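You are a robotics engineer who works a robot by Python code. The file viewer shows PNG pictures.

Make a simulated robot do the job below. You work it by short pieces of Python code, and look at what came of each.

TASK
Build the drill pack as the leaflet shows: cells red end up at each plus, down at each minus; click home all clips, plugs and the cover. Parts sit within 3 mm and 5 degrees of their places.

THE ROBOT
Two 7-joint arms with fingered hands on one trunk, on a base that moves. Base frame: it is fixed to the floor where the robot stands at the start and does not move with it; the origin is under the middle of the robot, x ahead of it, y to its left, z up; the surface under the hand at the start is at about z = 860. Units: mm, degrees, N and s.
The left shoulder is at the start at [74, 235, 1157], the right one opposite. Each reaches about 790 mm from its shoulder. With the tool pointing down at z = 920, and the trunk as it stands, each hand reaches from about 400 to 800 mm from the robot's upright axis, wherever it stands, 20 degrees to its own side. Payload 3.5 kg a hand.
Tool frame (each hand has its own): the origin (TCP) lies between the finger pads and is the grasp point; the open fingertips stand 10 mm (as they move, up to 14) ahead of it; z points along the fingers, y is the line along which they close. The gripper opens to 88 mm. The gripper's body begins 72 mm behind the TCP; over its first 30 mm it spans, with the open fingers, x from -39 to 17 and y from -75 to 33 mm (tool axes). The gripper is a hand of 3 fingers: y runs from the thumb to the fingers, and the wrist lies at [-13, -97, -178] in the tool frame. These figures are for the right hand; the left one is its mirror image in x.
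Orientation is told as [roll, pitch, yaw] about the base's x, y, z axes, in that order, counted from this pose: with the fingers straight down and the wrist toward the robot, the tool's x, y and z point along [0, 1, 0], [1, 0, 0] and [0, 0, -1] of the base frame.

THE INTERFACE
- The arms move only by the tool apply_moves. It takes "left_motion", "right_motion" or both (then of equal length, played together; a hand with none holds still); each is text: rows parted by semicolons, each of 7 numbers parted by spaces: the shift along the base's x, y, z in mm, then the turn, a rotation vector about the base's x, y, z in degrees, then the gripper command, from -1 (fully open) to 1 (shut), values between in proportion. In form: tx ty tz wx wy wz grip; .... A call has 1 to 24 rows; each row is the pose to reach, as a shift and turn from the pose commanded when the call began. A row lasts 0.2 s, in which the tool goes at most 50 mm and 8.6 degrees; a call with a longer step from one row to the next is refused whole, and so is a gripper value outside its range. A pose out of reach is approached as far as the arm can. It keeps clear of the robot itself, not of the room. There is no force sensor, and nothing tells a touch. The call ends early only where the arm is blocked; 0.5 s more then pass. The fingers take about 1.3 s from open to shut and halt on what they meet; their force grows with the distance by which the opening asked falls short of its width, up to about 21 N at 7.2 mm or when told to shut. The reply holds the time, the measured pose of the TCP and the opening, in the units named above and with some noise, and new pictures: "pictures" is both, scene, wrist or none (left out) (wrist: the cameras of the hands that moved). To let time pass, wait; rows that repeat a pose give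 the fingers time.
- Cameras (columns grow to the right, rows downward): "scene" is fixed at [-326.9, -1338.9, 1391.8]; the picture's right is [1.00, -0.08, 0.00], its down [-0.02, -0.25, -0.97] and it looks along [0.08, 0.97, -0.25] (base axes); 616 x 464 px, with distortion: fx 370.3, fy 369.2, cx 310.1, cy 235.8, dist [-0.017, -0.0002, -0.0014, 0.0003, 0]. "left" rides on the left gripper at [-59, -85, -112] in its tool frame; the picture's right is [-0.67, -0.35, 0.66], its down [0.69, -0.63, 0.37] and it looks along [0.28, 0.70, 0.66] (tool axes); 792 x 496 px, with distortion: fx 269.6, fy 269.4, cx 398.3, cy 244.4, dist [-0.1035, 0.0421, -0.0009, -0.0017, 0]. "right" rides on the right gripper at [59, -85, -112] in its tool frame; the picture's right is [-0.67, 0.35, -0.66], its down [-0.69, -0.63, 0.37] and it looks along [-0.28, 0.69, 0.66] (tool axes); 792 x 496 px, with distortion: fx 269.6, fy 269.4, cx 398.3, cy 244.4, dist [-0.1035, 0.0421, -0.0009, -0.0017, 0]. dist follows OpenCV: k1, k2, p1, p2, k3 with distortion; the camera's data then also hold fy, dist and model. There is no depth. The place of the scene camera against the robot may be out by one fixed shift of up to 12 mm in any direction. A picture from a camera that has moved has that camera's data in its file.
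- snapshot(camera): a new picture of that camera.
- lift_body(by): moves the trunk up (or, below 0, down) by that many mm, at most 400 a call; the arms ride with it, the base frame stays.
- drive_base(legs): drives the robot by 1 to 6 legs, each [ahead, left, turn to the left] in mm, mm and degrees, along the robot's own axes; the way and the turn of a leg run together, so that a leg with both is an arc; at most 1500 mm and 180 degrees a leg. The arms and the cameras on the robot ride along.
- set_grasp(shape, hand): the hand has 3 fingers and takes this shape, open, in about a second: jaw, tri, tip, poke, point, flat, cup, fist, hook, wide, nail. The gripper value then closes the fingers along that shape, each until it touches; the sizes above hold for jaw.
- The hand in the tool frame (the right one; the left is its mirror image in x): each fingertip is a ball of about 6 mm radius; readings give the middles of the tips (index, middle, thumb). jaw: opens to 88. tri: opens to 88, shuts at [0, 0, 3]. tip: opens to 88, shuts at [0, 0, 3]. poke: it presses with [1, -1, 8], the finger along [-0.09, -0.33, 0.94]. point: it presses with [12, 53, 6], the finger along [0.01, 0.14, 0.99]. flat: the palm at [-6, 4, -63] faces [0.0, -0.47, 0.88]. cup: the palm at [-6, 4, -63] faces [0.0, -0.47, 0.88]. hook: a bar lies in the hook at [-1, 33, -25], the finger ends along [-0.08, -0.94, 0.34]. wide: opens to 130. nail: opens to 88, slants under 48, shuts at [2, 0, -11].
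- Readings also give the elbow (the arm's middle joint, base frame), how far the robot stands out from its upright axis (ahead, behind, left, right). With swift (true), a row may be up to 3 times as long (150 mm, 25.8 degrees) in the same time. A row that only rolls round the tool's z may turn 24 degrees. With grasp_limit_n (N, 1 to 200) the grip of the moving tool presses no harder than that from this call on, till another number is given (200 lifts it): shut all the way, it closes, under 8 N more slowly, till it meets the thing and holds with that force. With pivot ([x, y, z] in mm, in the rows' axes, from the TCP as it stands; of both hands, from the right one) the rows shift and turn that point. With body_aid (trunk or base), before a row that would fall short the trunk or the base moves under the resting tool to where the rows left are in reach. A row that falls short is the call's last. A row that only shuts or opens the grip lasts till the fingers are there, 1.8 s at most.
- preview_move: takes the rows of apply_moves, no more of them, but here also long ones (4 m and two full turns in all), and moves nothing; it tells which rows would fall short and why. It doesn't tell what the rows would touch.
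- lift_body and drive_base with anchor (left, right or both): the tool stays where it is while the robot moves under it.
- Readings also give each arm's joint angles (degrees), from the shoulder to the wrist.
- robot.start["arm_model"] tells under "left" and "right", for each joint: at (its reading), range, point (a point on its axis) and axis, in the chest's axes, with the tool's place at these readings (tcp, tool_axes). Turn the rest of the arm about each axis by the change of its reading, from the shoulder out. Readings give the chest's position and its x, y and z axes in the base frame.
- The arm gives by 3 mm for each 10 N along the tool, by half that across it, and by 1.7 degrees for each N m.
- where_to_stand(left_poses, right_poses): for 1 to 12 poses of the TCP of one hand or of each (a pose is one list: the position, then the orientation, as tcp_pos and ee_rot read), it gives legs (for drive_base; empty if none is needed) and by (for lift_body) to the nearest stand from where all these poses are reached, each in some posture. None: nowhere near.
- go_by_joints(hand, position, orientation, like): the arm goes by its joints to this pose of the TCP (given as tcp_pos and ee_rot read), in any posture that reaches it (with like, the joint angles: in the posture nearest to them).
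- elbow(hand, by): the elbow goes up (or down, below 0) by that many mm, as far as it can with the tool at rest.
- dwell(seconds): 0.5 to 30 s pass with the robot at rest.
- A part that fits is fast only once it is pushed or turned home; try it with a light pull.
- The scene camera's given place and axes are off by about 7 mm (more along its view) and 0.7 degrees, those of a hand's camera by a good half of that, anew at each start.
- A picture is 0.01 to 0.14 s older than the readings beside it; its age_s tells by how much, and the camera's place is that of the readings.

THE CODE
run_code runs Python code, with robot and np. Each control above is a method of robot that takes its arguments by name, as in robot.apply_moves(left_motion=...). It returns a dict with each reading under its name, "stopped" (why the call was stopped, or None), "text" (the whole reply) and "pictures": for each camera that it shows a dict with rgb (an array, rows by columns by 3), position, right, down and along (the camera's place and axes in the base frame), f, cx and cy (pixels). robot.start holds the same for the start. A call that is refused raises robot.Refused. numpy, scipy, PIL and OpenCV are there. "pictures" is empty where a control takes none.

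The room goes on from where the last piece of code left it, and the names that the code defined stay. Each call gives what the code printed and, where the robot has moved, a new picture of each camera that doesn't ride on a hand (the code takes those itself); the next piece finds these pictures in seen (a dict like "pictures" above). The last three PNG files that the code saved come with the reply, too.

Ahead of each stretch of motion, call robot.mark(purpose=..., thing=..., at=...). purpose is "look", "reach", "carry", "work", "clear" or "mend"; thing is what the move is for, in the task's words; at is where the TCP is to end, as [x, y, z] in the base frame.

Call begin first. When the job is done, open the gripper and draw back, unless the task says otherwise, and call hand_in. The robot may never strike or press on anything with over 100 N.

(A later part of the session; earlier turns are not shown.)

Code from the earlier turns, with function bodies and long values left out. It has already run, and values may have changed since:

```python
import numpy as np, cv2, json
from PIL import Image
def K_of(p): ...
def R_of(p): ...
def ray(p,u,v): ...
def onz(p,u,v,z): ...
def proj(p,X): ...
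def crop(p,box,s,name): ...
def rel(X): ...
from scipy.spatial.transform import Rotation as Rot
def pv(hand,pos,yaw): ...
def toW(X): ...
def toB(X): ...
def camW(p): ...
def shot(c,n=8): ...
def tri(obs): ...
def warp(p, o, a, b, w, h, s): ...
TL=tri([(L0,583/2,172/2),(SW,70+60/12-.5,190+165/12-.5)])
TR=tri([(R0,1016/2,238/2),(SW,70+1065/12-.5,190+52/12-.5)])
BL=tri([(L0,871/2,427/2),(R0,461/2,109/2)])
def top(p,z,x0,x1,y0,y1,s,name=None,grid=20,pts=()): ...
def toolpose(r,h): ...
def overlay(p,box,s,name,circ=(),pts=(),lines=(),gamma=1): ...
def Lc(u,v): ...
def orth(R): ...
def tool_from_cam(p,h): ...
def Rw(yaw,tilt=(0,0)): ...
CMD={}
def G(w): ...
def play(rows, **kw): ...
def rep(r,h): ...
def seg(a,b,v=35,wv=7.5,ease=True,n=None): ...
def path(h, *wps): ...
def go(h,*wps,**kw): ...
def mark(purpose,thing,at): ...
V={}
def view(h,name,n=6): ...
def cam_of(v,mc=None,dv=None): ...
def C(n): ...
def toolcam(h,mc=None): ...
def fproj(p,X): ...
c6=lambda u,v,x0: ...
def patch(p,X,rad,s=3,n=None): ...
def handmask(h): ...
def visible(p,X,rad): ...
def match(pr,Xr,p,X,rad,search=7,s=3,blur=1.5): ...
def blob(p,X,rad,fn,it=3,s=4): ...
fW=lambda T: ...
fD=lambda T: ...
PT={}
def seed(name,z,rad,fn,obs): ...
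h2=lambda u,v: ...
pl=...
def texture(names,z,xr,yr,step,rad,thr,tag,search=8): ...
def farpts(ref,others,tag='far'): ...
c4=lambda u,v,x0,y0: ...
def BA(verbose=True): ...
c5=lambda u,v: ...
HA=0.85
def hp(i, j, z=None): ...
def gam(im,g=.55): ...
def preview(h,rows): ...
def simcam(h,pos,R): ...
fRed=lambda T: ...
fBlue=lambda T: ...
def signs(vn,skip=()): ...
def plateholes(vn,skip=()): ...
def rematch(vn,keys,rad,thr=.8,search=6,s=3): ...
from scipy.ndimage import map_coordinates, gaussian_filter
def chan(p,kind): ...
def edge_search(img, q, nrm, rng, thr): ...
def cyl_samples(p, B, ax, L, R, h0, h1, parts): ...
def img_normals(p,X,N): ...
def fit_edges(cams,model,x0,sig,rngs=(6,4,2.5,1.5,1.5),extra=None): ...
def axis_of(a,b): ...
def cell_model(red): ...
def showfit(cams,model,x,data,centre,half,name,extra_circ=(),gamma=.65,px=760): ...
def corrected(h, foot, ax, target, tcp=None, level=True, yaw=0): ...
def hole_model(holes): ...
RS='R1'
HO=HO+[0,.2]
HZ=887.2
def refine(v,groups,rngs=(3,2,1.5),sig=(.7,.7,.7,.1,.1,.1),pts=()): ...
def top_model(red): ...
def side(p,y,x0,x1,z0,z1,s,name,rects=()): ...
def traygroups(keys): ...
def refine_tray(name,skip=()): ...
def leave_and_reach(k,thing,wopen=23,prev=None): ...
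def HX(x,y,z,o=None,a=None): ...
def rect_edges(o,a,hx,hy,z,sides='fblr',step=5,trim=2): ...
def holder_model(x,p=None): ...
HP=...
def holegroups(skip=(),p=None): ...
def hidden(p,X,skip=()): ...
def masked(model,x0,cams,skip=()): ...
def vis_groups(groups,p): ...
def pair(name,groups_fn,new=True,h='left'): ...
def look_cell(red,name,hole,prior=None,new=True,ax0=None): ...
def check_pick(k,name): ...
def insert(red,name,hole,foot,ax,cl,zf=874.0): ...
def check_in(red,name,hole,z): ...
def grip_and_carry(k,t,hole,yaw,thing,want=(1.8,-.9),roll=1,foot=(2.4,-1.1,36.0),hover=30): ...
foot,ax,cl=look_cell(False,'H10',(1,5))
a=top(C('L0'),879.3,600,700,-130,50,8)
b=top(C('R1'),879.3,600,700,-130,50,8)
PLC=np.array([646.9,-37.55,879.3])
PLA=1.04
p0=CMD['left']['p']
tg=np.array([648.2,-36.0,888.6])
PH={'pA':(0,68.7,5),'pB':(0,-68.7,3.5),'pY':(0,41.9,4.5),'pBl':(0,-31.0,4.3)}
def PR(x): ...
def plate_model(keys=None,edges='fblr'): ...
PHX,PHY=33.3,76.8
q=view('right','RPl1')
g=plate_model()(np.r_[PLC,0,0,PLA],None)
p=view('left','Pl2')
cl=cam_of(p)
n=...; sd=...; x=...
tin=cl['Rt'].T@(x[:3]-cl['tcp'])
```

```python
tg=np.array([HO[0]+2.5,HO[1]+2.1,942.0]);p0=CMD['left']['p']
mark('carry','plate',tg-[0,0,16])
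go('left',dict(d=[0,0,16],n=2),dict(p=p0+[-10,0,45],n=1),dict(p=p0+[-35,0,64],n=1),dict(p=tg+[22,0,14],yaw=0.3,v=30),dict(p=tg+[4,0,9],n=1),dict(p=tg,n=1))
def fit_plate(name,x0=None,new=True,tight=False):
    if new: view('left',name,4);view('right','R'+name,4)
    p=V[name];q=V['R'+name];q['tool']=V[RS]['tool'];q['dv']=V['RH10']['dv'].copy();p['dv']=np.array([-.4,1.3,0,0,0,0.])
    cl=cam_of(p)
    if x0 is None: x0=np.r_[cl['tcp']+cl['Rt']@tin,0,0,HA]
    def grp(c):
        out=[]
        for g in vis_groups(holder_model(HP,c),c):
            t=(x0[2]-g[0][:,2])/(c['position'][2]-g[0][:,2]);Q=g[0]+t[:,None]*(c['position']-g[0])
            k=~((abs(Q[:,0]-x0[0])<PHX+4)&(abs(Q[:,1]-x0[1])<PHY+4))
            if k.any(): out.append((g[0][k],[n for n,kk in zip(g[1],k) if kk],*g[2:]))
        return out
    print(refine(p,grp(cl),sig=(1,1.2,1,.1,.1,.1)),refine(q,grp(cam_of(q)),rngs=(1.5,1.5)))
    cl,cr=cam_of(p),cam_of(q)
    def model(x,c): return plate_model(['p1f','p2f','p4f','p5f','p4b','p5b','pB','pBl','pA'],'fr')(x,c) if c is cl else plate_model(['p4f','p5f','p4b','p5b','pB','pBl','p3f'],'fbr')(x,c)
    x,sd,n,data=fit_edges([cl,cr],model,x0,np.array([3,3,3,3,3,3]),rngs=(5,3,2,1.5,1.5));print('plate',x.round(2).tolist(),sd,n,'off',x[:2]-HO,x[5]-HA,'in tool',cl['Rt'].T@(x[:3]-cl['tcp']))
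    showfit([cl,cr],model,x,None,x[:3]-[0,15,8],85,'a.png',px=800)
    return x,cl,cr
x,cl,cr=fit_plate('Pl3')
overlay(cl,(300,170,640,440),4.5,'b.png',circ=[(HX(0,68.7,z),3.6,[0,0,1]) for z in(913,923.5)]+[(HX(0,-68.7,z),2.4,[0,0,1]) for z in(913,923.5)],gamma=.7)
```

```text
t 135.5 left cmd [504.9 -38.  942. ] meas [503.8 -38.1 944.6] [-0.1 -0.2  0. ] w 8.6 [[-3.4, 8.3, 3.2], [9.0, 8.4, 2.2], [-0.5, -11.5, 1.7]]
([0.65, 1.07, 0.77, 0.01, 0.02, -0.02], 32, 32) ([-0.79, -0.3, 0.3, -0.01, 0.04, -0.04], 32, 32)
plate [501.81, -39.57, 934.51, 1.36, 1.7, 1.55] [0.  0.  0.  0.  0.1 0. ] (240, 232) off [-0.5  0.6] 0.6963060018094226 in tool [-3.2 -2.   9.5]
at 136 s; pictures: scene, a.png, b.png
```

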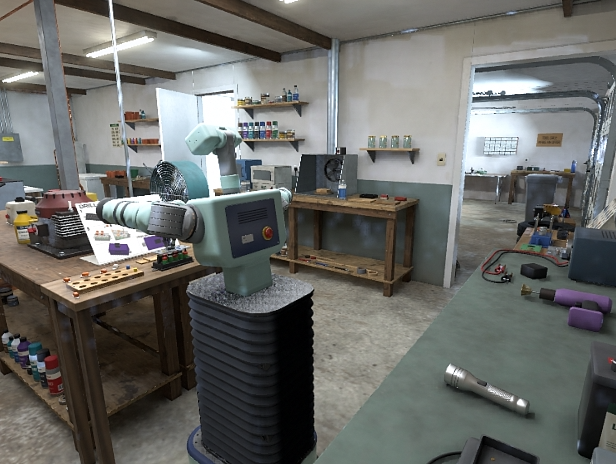

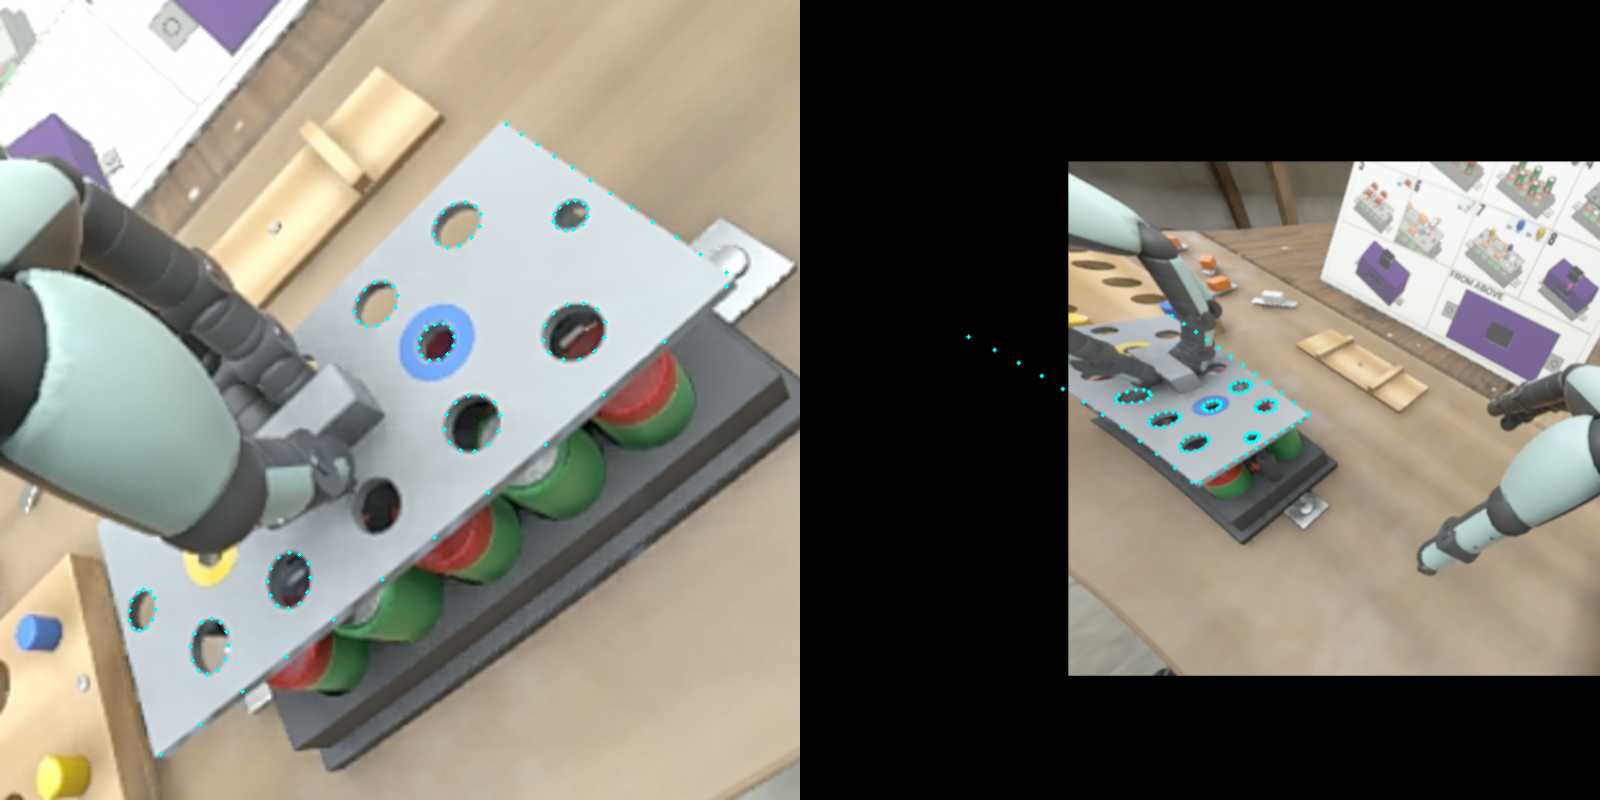

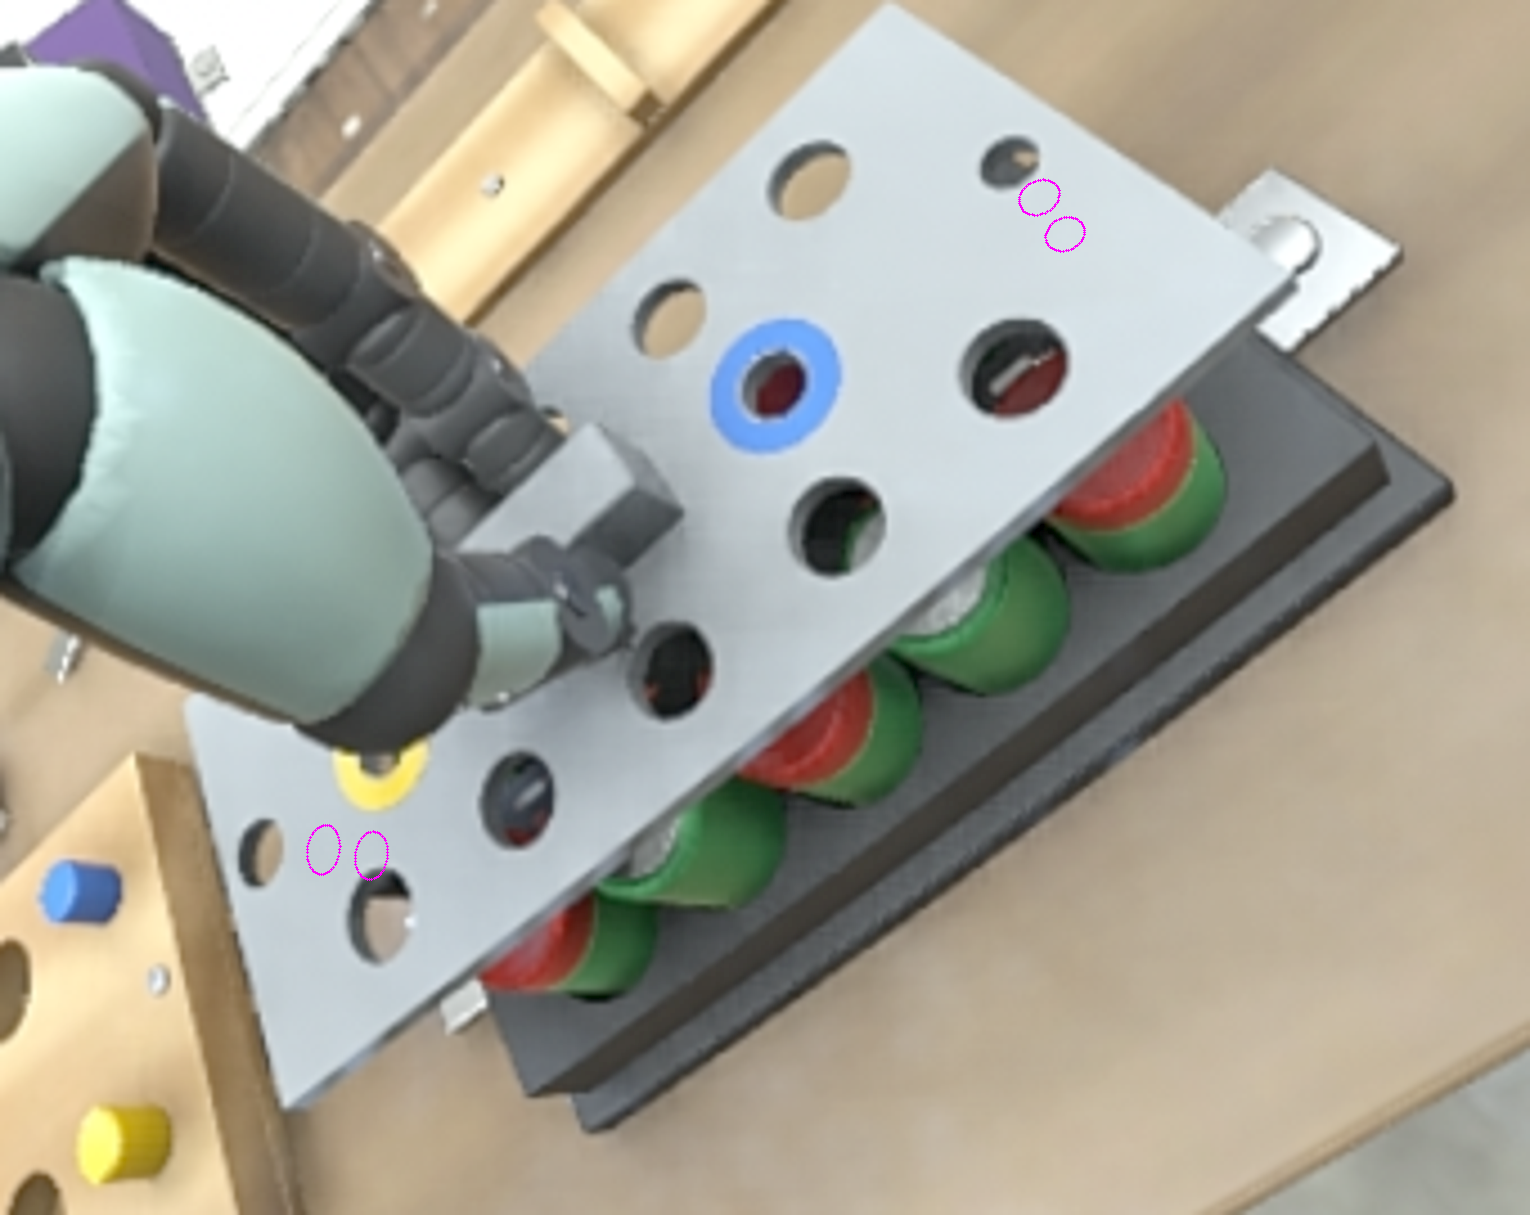

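```python
def pin_model(x,p):
    B=np.array([x[0],x[1],HZ]);ax=np.array([0,0,1.])
    return [(*cyl_samples(p,B,ax,0,x[2],x[4]+1-HZ,x[5]-HZ-1,['side']),'lum',-1,2),(*cyl_samples(p,B,ax,0,x[3],1,x[4]-HZ,['side']),'lum',-1,2)]
ims=[]
for nm,s_,r1,r2 in [('H6',1,3.6,5.5),('RH6',1,3.6,5.5),('H8',1,3.6,5.5),('H4',-1,2.4,4.2),('H10',-1,2.4,4.2),('RH7',-1,2.4,4.2)]:
    c=C(nm);X=HX(0,68.7*s_,910);q=fproj(c,X)[0];box=(int(q[0])-40,int(q[1])-40,int(q[0])+40,int(q[1])+40)
    ims.append(overlay(c,box,6.5,None,circ=[(HX(0,68.7*s_,923),r1,[0,0,1]),(HX(0,68.7*s_,913),r2,[0,0,1]),(HX(0,68.7*s_,HZ),r2,[0,0,1])],gamma=.55))
Image.fromarray(np.vstack([np.hstack(ims[:3]),np.hstack(ims[3:])])).save('a.png')
```

```text
at 136 s; pictures: a.png
```

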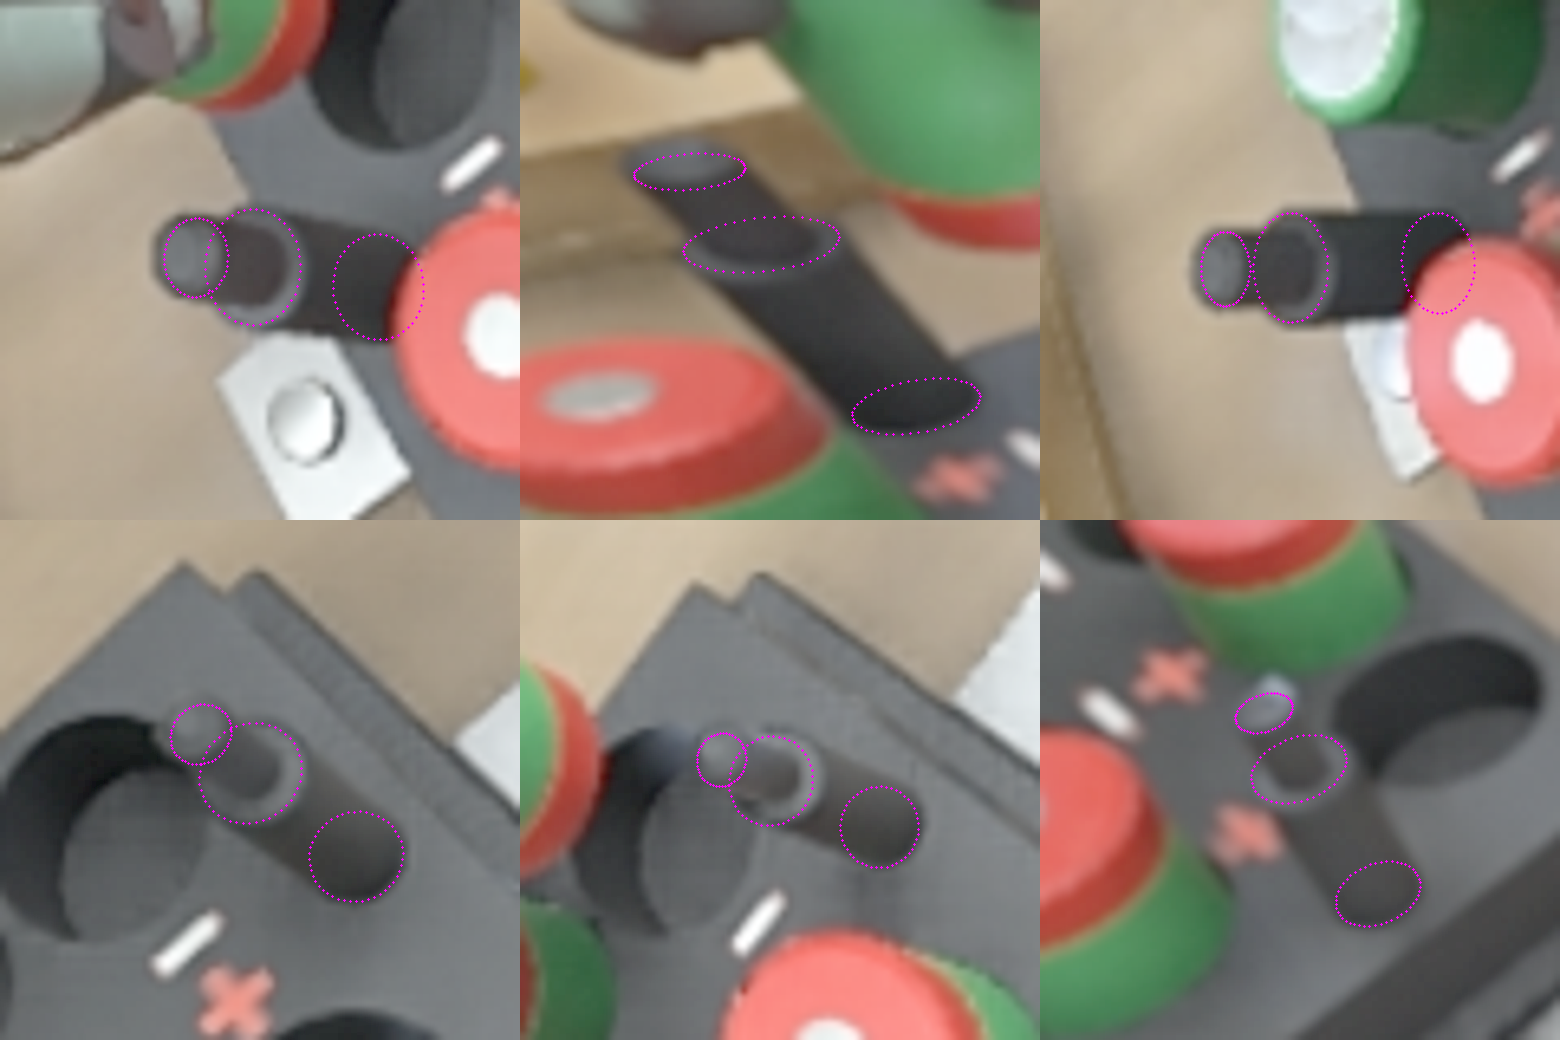

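```python
def correct_pose(h,Pm,Rm,Pt,Rt_,tcp):
    c=CMD[h];dR=Rot.from_matrix(Rt_@Rm.T)
    return c['p']+(np.array(Pt)+dR.apply(tcp-Pm)-tcp),dR*c['R']
RH=Rot.from_euler('z',HA,degrees=True).as_matrix()
pos,R=correct_pose('left',x[:3],PR(x),[*HO,929.0],RH,cl['tcp'])
go('left',dict(p=pos,R=R,n=2))
x,cl,cr=fit_plate('Pl4')
```

```text
t 136.4 left cmd [505.1 -38.4 936.5] meas [504.1 -39.2 938.3] [-1.5 -1.6 -0.6] w 8.6 [[-3.4, 8.3, 3.2], [9.0, 8.4, 2.2], [-0.5, -11.5, 1.7]]
([-0.09, 0.92, 0.76, -0.01, 0.05, 0.04], 32, 32) ([-0.92, -0.37, 0.32, -0.02, 0.04, -0.09], 42, 40)
plate [502.71, -40.53, 928.67, -0.09, 0.39, 0.87] [0.  0.  0.  0.  0.1 0. ] (239, 236) off [ 0.4 -0.4] 0.02006920749894714 in tool [-3.1 -2.   9.5]
at 136 s; pictures: scene, a.png
```

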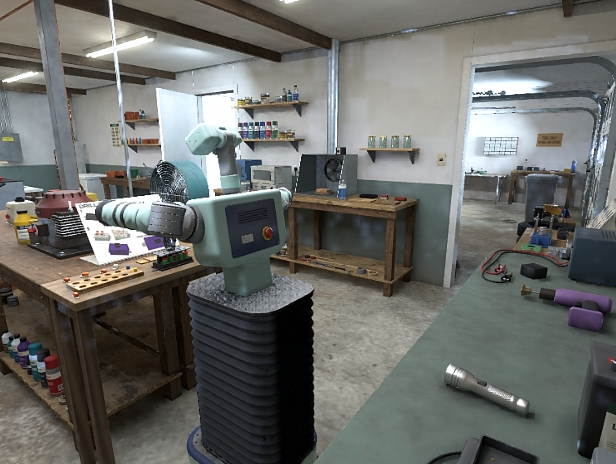

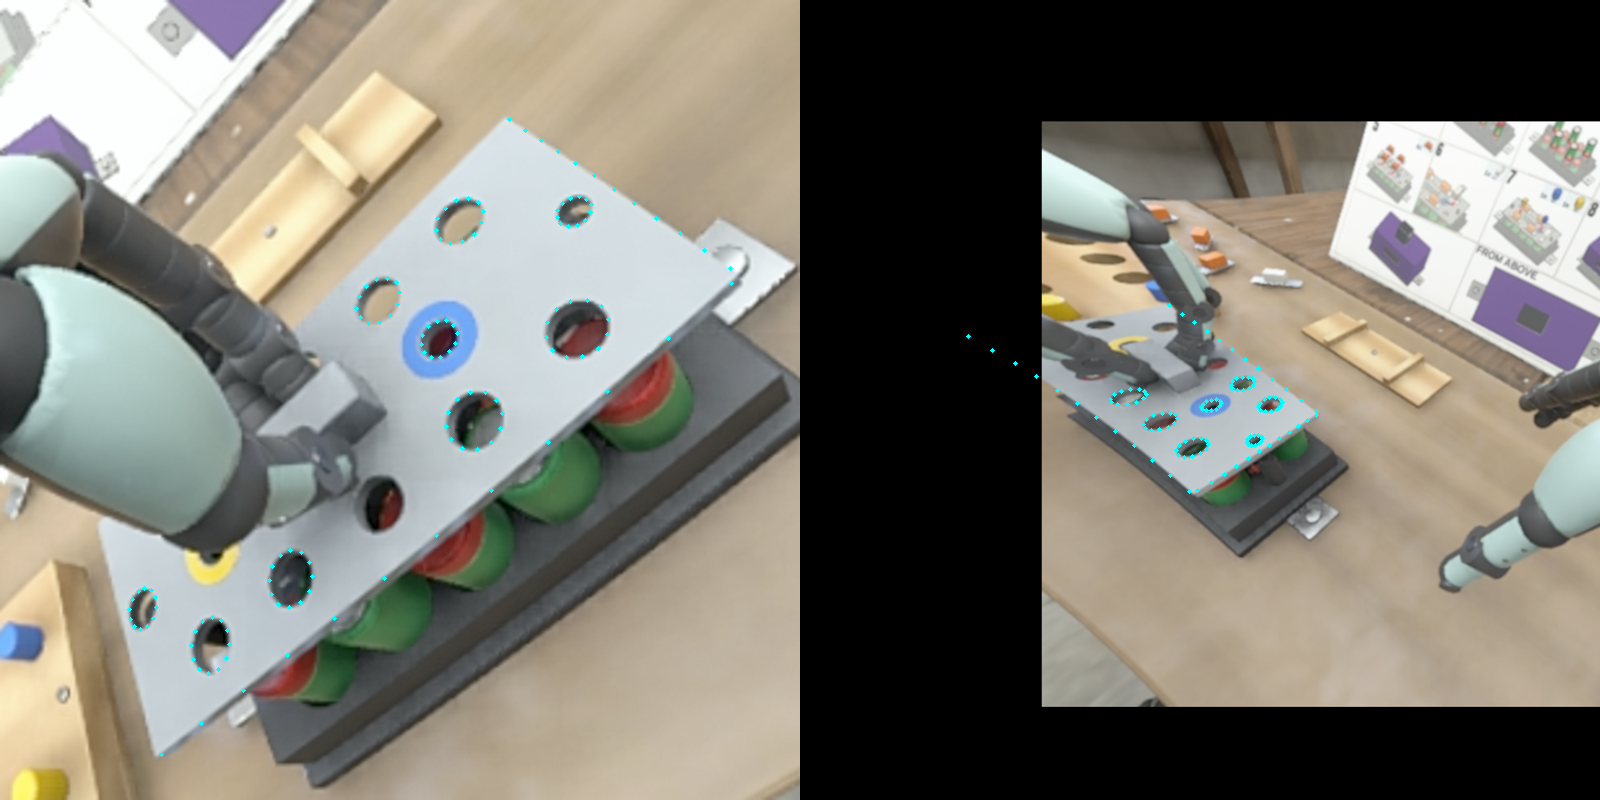

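```python
go('left',dict(d=[-.2,.2,-3],n=1),dict(d=[0,0,-10.5],n=3))
x,cl,cr=fit_plate('Pl5')
overlay(cl,(300,170,640,440),4.5,'b.png',gamma=.8)
```

```text
t 137.7 left cmd [504.9 -38.2 923. ] meas [505.5 -38.  926.5] [-1.5 -1.6 -0.5] w 7.9 [[-3.4, 8.3, 3.2], [9.0, 8.4, 2.2], [-0.5, -11.5, 1.7]]
([0.06, 0.12, 0.7, 0.02, 0.03, -0.08], 32, 32) ([-1.04, -0.23, 0.17, -0.03, 0.03, -0.1], 42, 37)
plate [502.65, -39.9, 916.27, 0.01, 0.59, 0.48] [0.  0.  0.1 0.1 0.1 0. ] (229, 204) off [0.3 0.2] -0.37477225468709224 in tool [-2.9 -2.1  9.5]
at 138 s; pictures: scene, a.png, b.png
```

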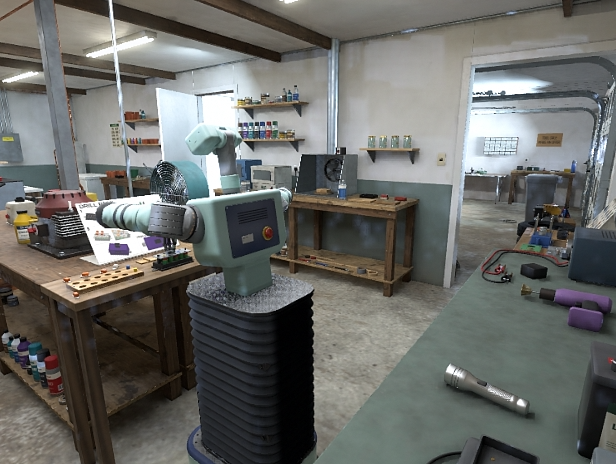

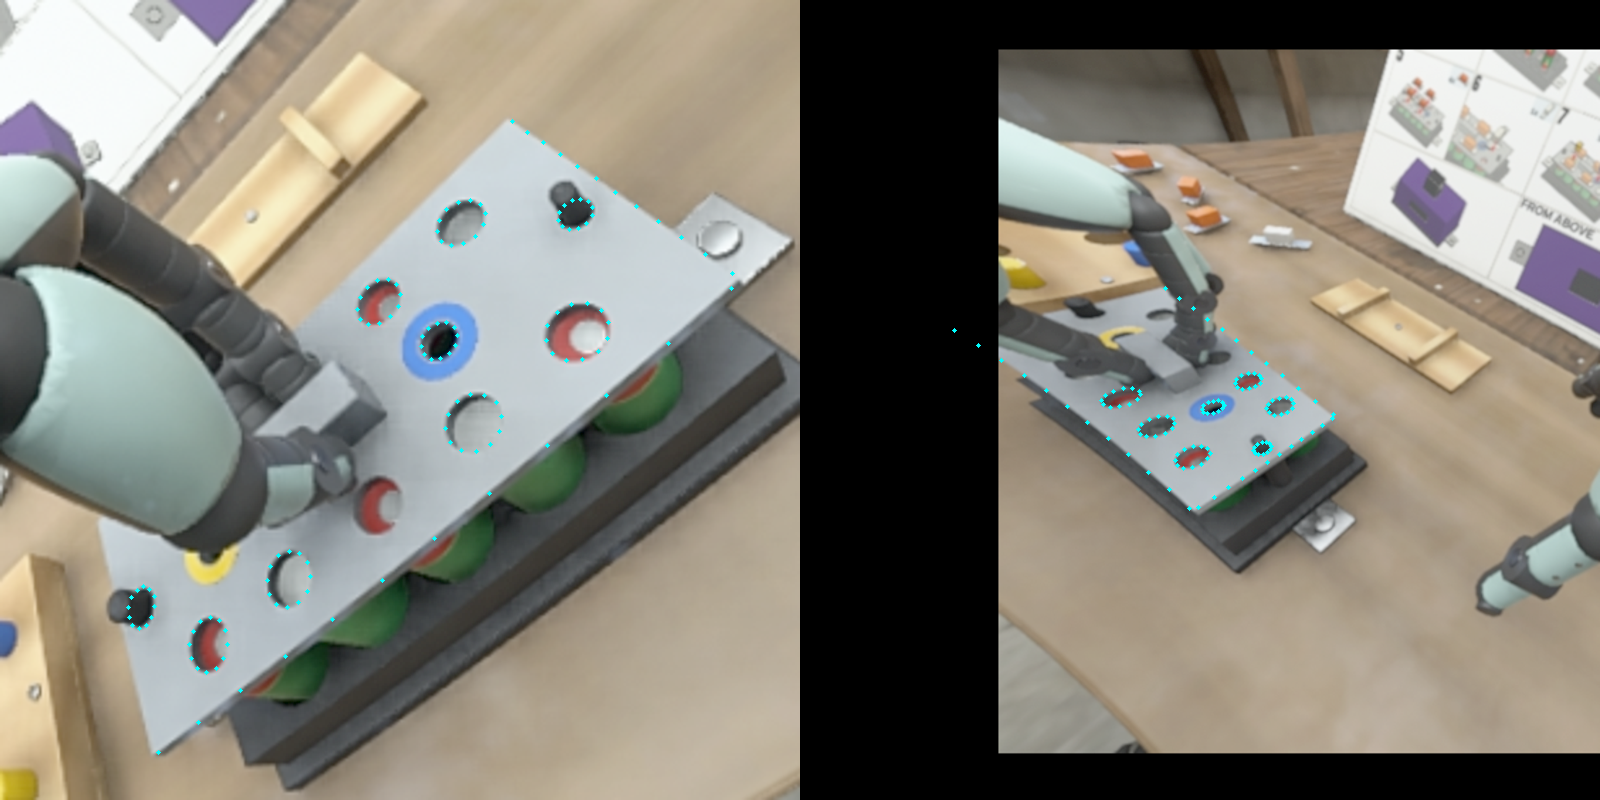

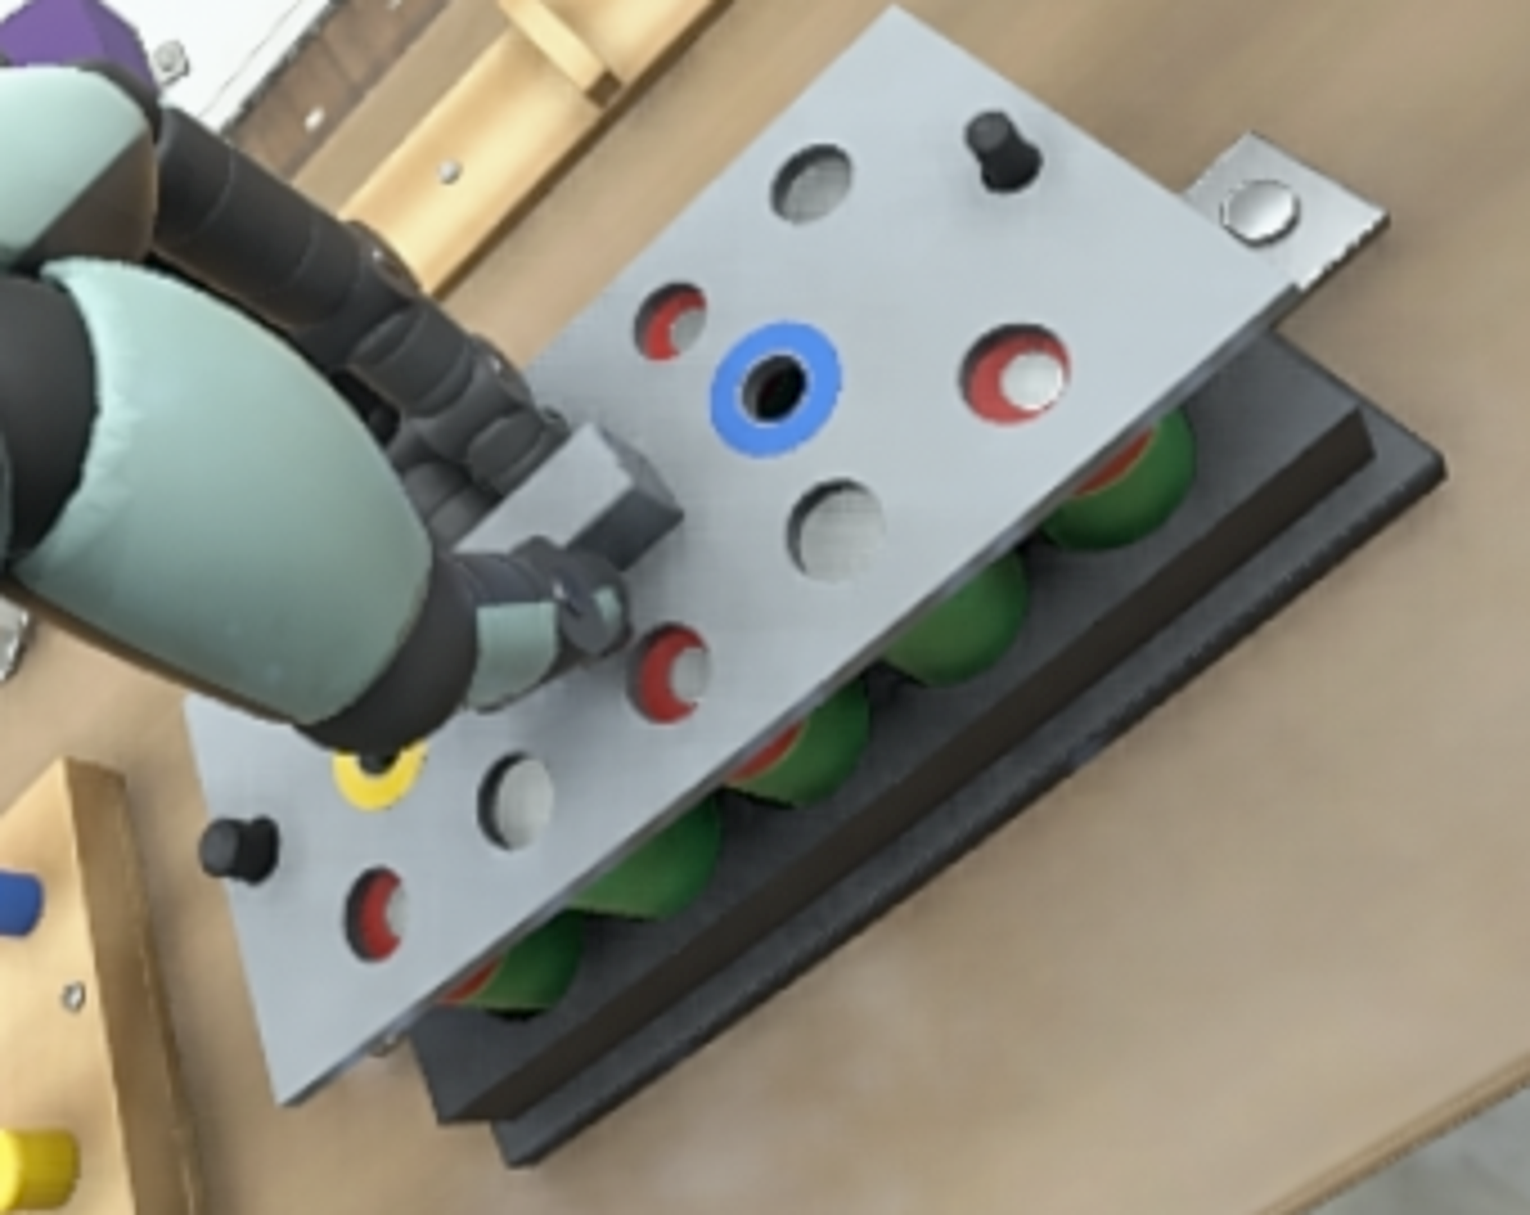

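```python
PLZ=916.3
cl_guess={'c1':(622,192),'c2':(645,252),'c3':(630,322),'c4':(450,370),'w':(648,132)}
rows=[]
for k,(x_,y_) in cl_guess.items():
    cand=[]
    for n,v in V.items():
        if n in('Rt',) or 'hand' not in v: continue
        c=C(n);X=np.array([x_,y_,872.])
        if visible(c,X,14):
            d=np.linalg.norm(c['position']-X);cand.append((d,n))
    cand.sort();print(k,[(n,int(d)) for d,n in cand[:8]])
    ims=[]
    for d,n in cand[:4]:
        c=C(n);X=np.array([x_,y_,872.]);q=fproj(c,X)[0];hw=int(np.abs(fproj(c,X+32*np.r_[np.eye(3),-np.eye(3)])-q).max())
        im=overlay(c,(int(q[0])-hw,int(q[1])-hw,int(q[0])+hw,int(q[1])+hw),380/(2*hw),None);im=cv2.resize(im,(380,380));cv2.putText(im,k+' '+n,(5,15),0,.5,(255,255,255),1);ims.append(im)
    rows.append(np.hstack(ims))
Image.fromarray(np.vstack(rows[:3])).save('a.png');Image.fromarray(np.vstack(rows[3:])).save('b.png')
o=TL[0];a=TR[0]-TL[0];a/=np.linalg.norm(a);b=BL[0]-TL[0];b/=np.linalg.norm(b)
Image.fromarray(np.vstack([warp(C('Pl1'),o+125*b,a,b,330,105,4.7),warp(C('Pl3'),o+125*b,a,b,330,105,4.7)])).save('c.png')
```

```text
c1 [('P3', 212), ('P4', 213), ('P7', 219), ('P6', 231), ('P8', 255), ('P9', 256), ('P2', 261), ('L4', 272)]
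c2 [('P7', 230), ('P6', 232), ('P2', 275), ('L4', 278), ('L3', 278), ('L2', 297), ('L1', 341), ('H6', 413)]
c3 [('L4', 267), ('L3', 267), ('H6b', 450), ('H2', 458), ('H6', 460), ('H3b', 470), ('H8b', 494), ('H8', 503)]
c4 [('P2', 195), ('P8', 225), ('L1', 290), ('L0', 408)]
w [('P10', 230), ('P4', 233), ('P3', 242), ('P7', 257), ('Pl2', 270), ('Pl1', 273), ('P5', 276), ('P9', 277)]
at 138 s; pictures: a.png, b.png, c.png
```

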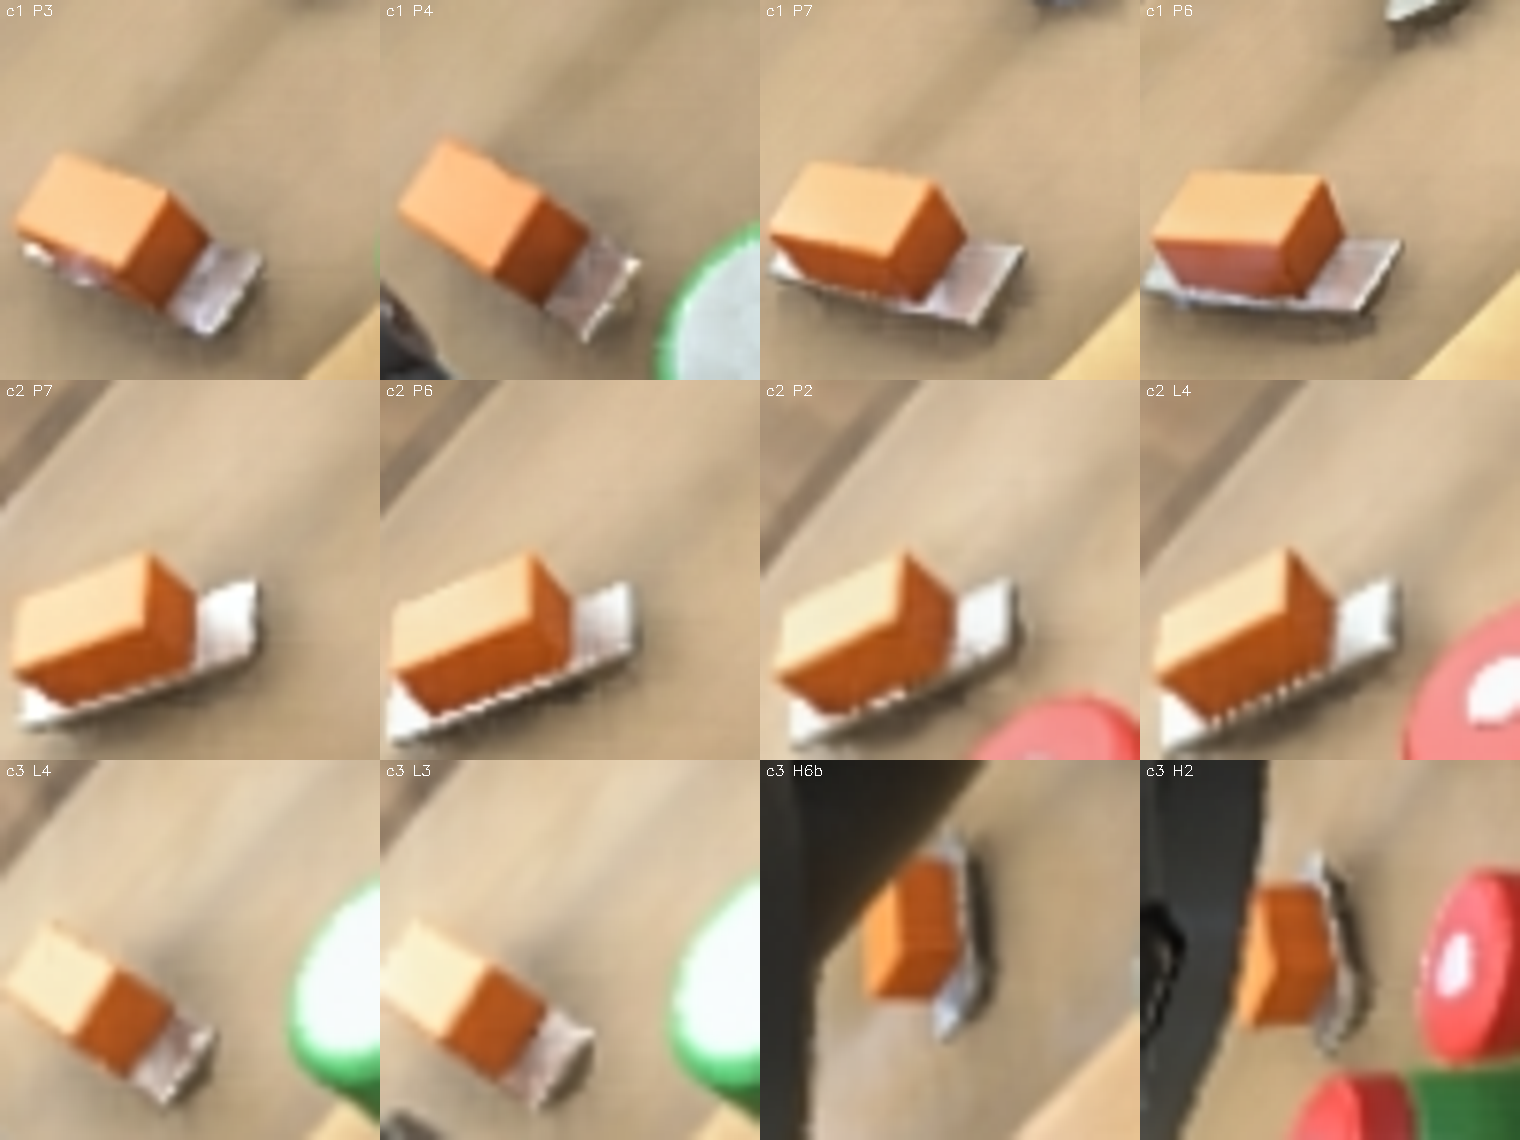

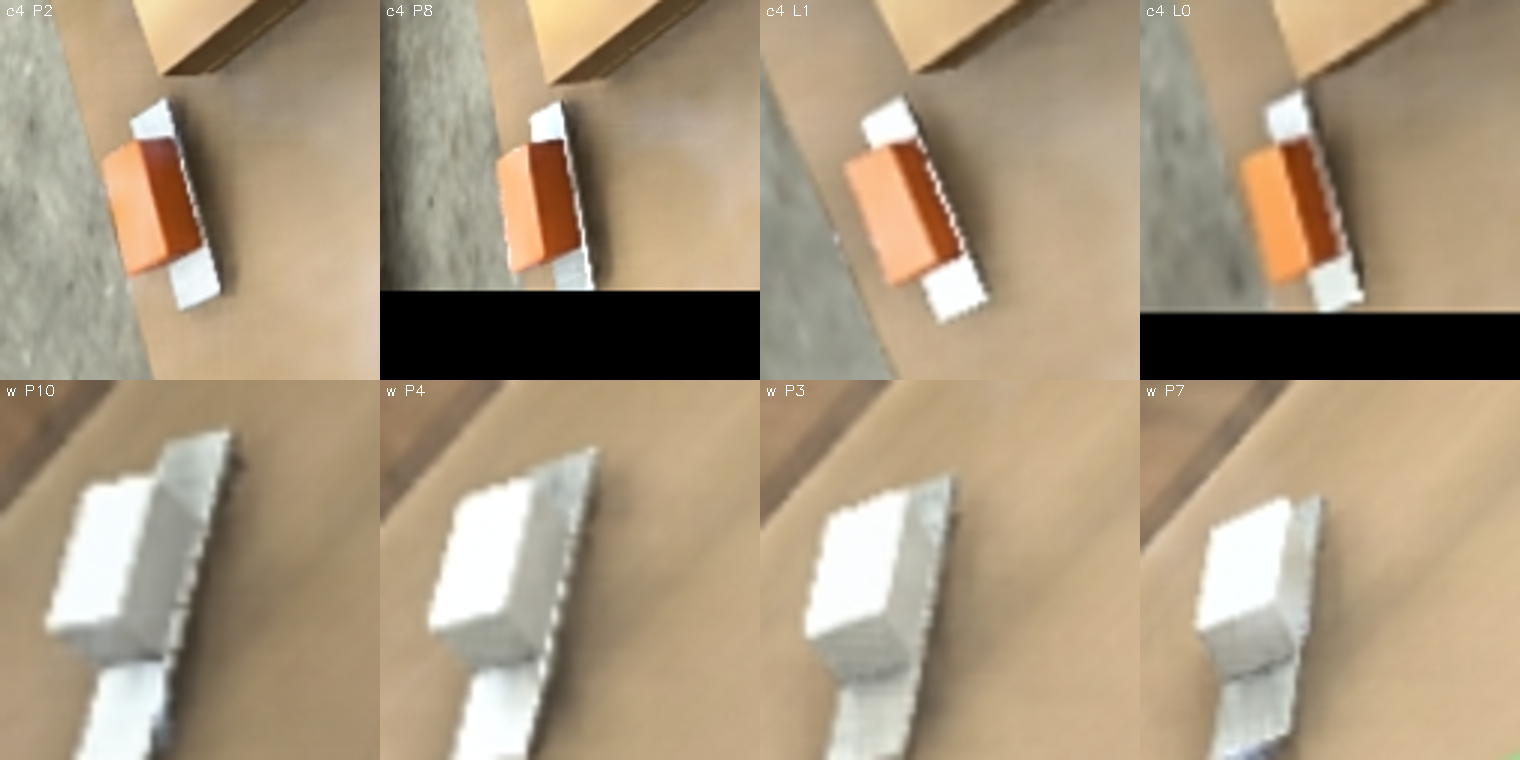

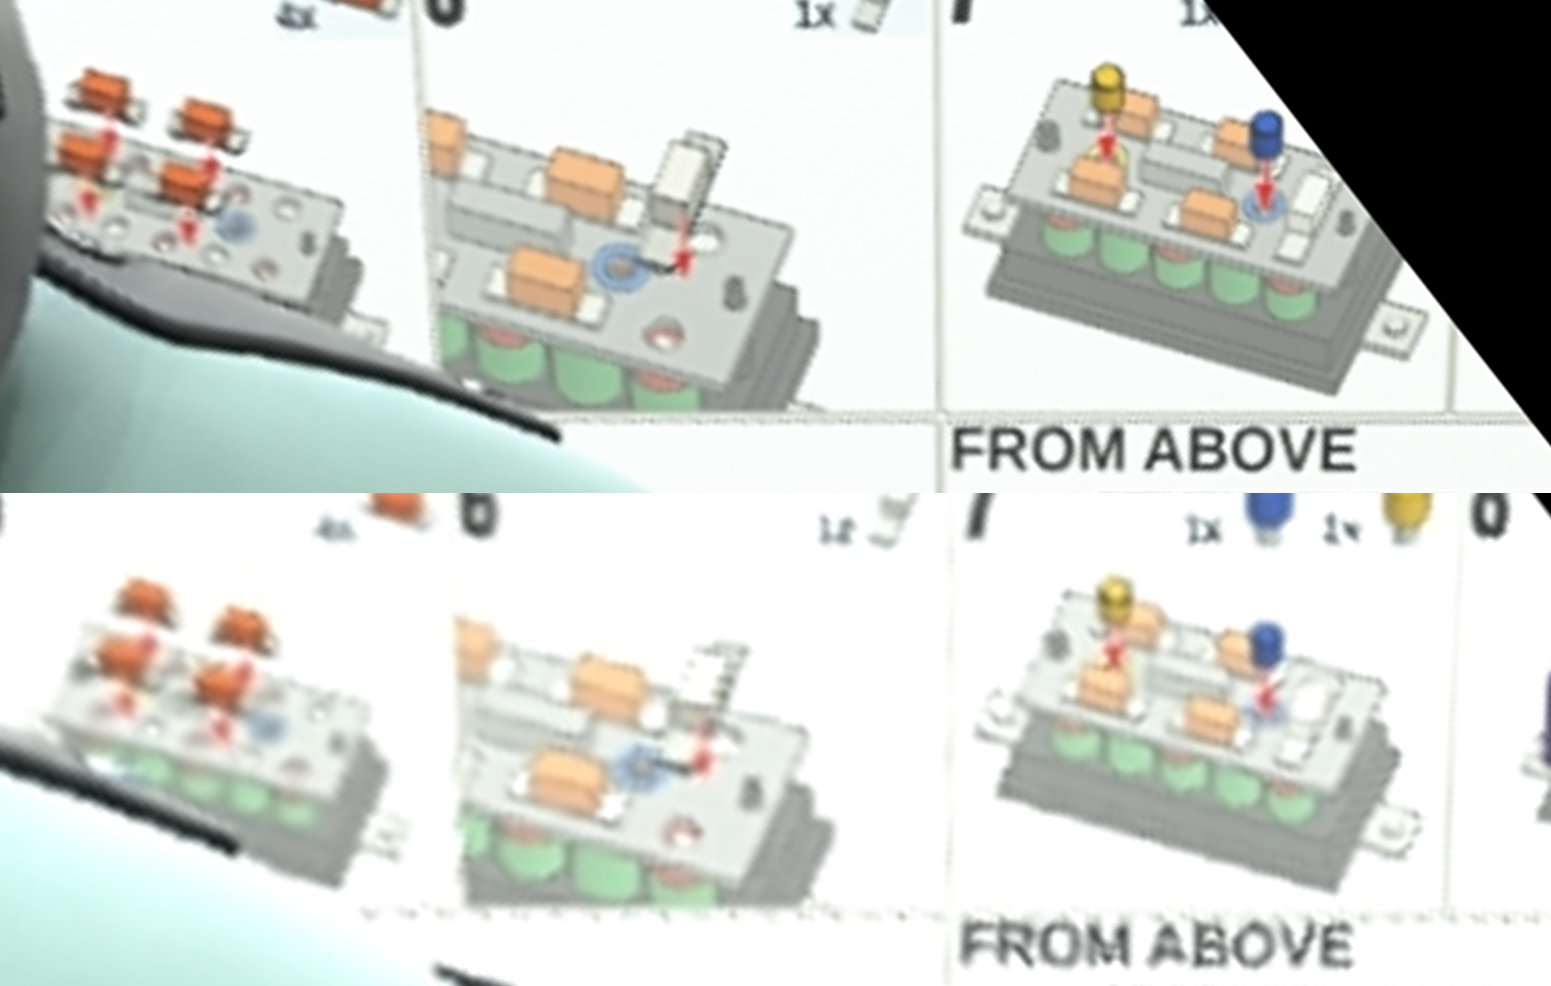

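```python
_chan=chan
def chan(p,kind):
    if kind in 'RGB':
        key='_'+kind
        if key not in p: p[key]=gaussian_filter(p['rgb'][...,'RGB'.index(kind)].astype(float),.6)
        return p[key]
    return _chan(p,kind)
def line(a,b,n,out,trim=1.2):
    a=np.array(a,float);b=np.array(b,float);t=(b-a)/np.linalg.norm(b-a)
    return [a+t*trim+(b-a-2*t*trim)*s for s in np.linspace(0,1,n)],[(out,t)]*n
def clip_groups(P0,R,dims,p,vis,white=False,strip=True):
    # P0: middle of the body's top; R columns: across, along, up
    hw,hl,hb,sw,sl=dims; u,v,w=R.T; g={'top':([],[]),'side':([],[]),'strip':([],[])}
    def add(k,XN): g[k][0].extend(XN[0]);g[k][1].extend(XN[1])
    faces=[(u,v,hw,hl),(v,-u,hl,hw),(-u,-v,hw,hl),(-v,u,hl,hw)]
    for i,(n,t,d,l) in enumerate(faces):
        add('top',line(P0+n*d-t*l,P0+n*d+t*l,7 if l>7 else 4,n))
        if vis[i]:
            if not white or i%2: add('side',line(P0+n*d-t*l-w*hb,P0+n*d+t*l-w*hb,7 if l>7 else 4,n-w))
            for sg,j in[(1,(i+1)%4),(-1,(i-1)%4)]:
                if not vis[j] and not white: add('side',line(P0+n*d+sg*t*l,P0+n*d+sg*t*l-w*hb,4,sg*t,2))
    if strip:
        for i,sg in[(1,1),(3,-1)]:
            if vis[i] or white:
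                c=P0-w*hb
                add('strip',line(c+sg*v*sl-u*sw,c+sg*v*sl+u*sw,4,sg*v))
                for s2 in(1,-1): add('strip',line(c+sg*v*sl+s2*u*sw,c+sg*v*(hl+1)+s2*u*sw,3,s2*u))
    out=[(np.array(g['top'][0]),g['top'][1],'B' if white else 'R',1,4)]
    if g['side'][0]: out.append((np.array(g['side'][0]),g['side'][1],'G',-1,5))
    if g['strip'][0]: out.append((np.array(g['strip'][0]),g['strip'][1],'B',1,6))
    return out
def visfaces(P0,R,dims,p):
    u,v,w=R.T;d=p['position']-P0
    return [d@n-dd>3 for n,dd in[(u,dims[0]),(v,dims[1]),(-u,dims[0]),(-v,dims[1])]]
def clip_model(x0,cams,dims=None,white=False,strip=True):
    vis={id(p):visfaces(np.array(x0[:3]),PR(x0),[5.5,10],p) for p in cams}
    return lambda x,p: clip_groups(x[:3],PR(x),x[6:11] if dims is None else dims,p,vis[id(p)],white,strip)
ims=[top(C(n),881,x_-30,x_+30,y_-30,y_+40,5.4) for n,(x_,y_) in [('P4',(622,195)),('P7',(640,255)),('L1',(630,330)),('L1',(450,372)),('P10',(648,135)),('L0',(622,195)),('L0',(640,255)),('L0',(648,135))]]
Image.fromarray(np.vstack([np.hstack(ims[:4]),np.hstack(ims[4:])])).save('a.png')
```

```text
at 138 s; pictures: a.png
```

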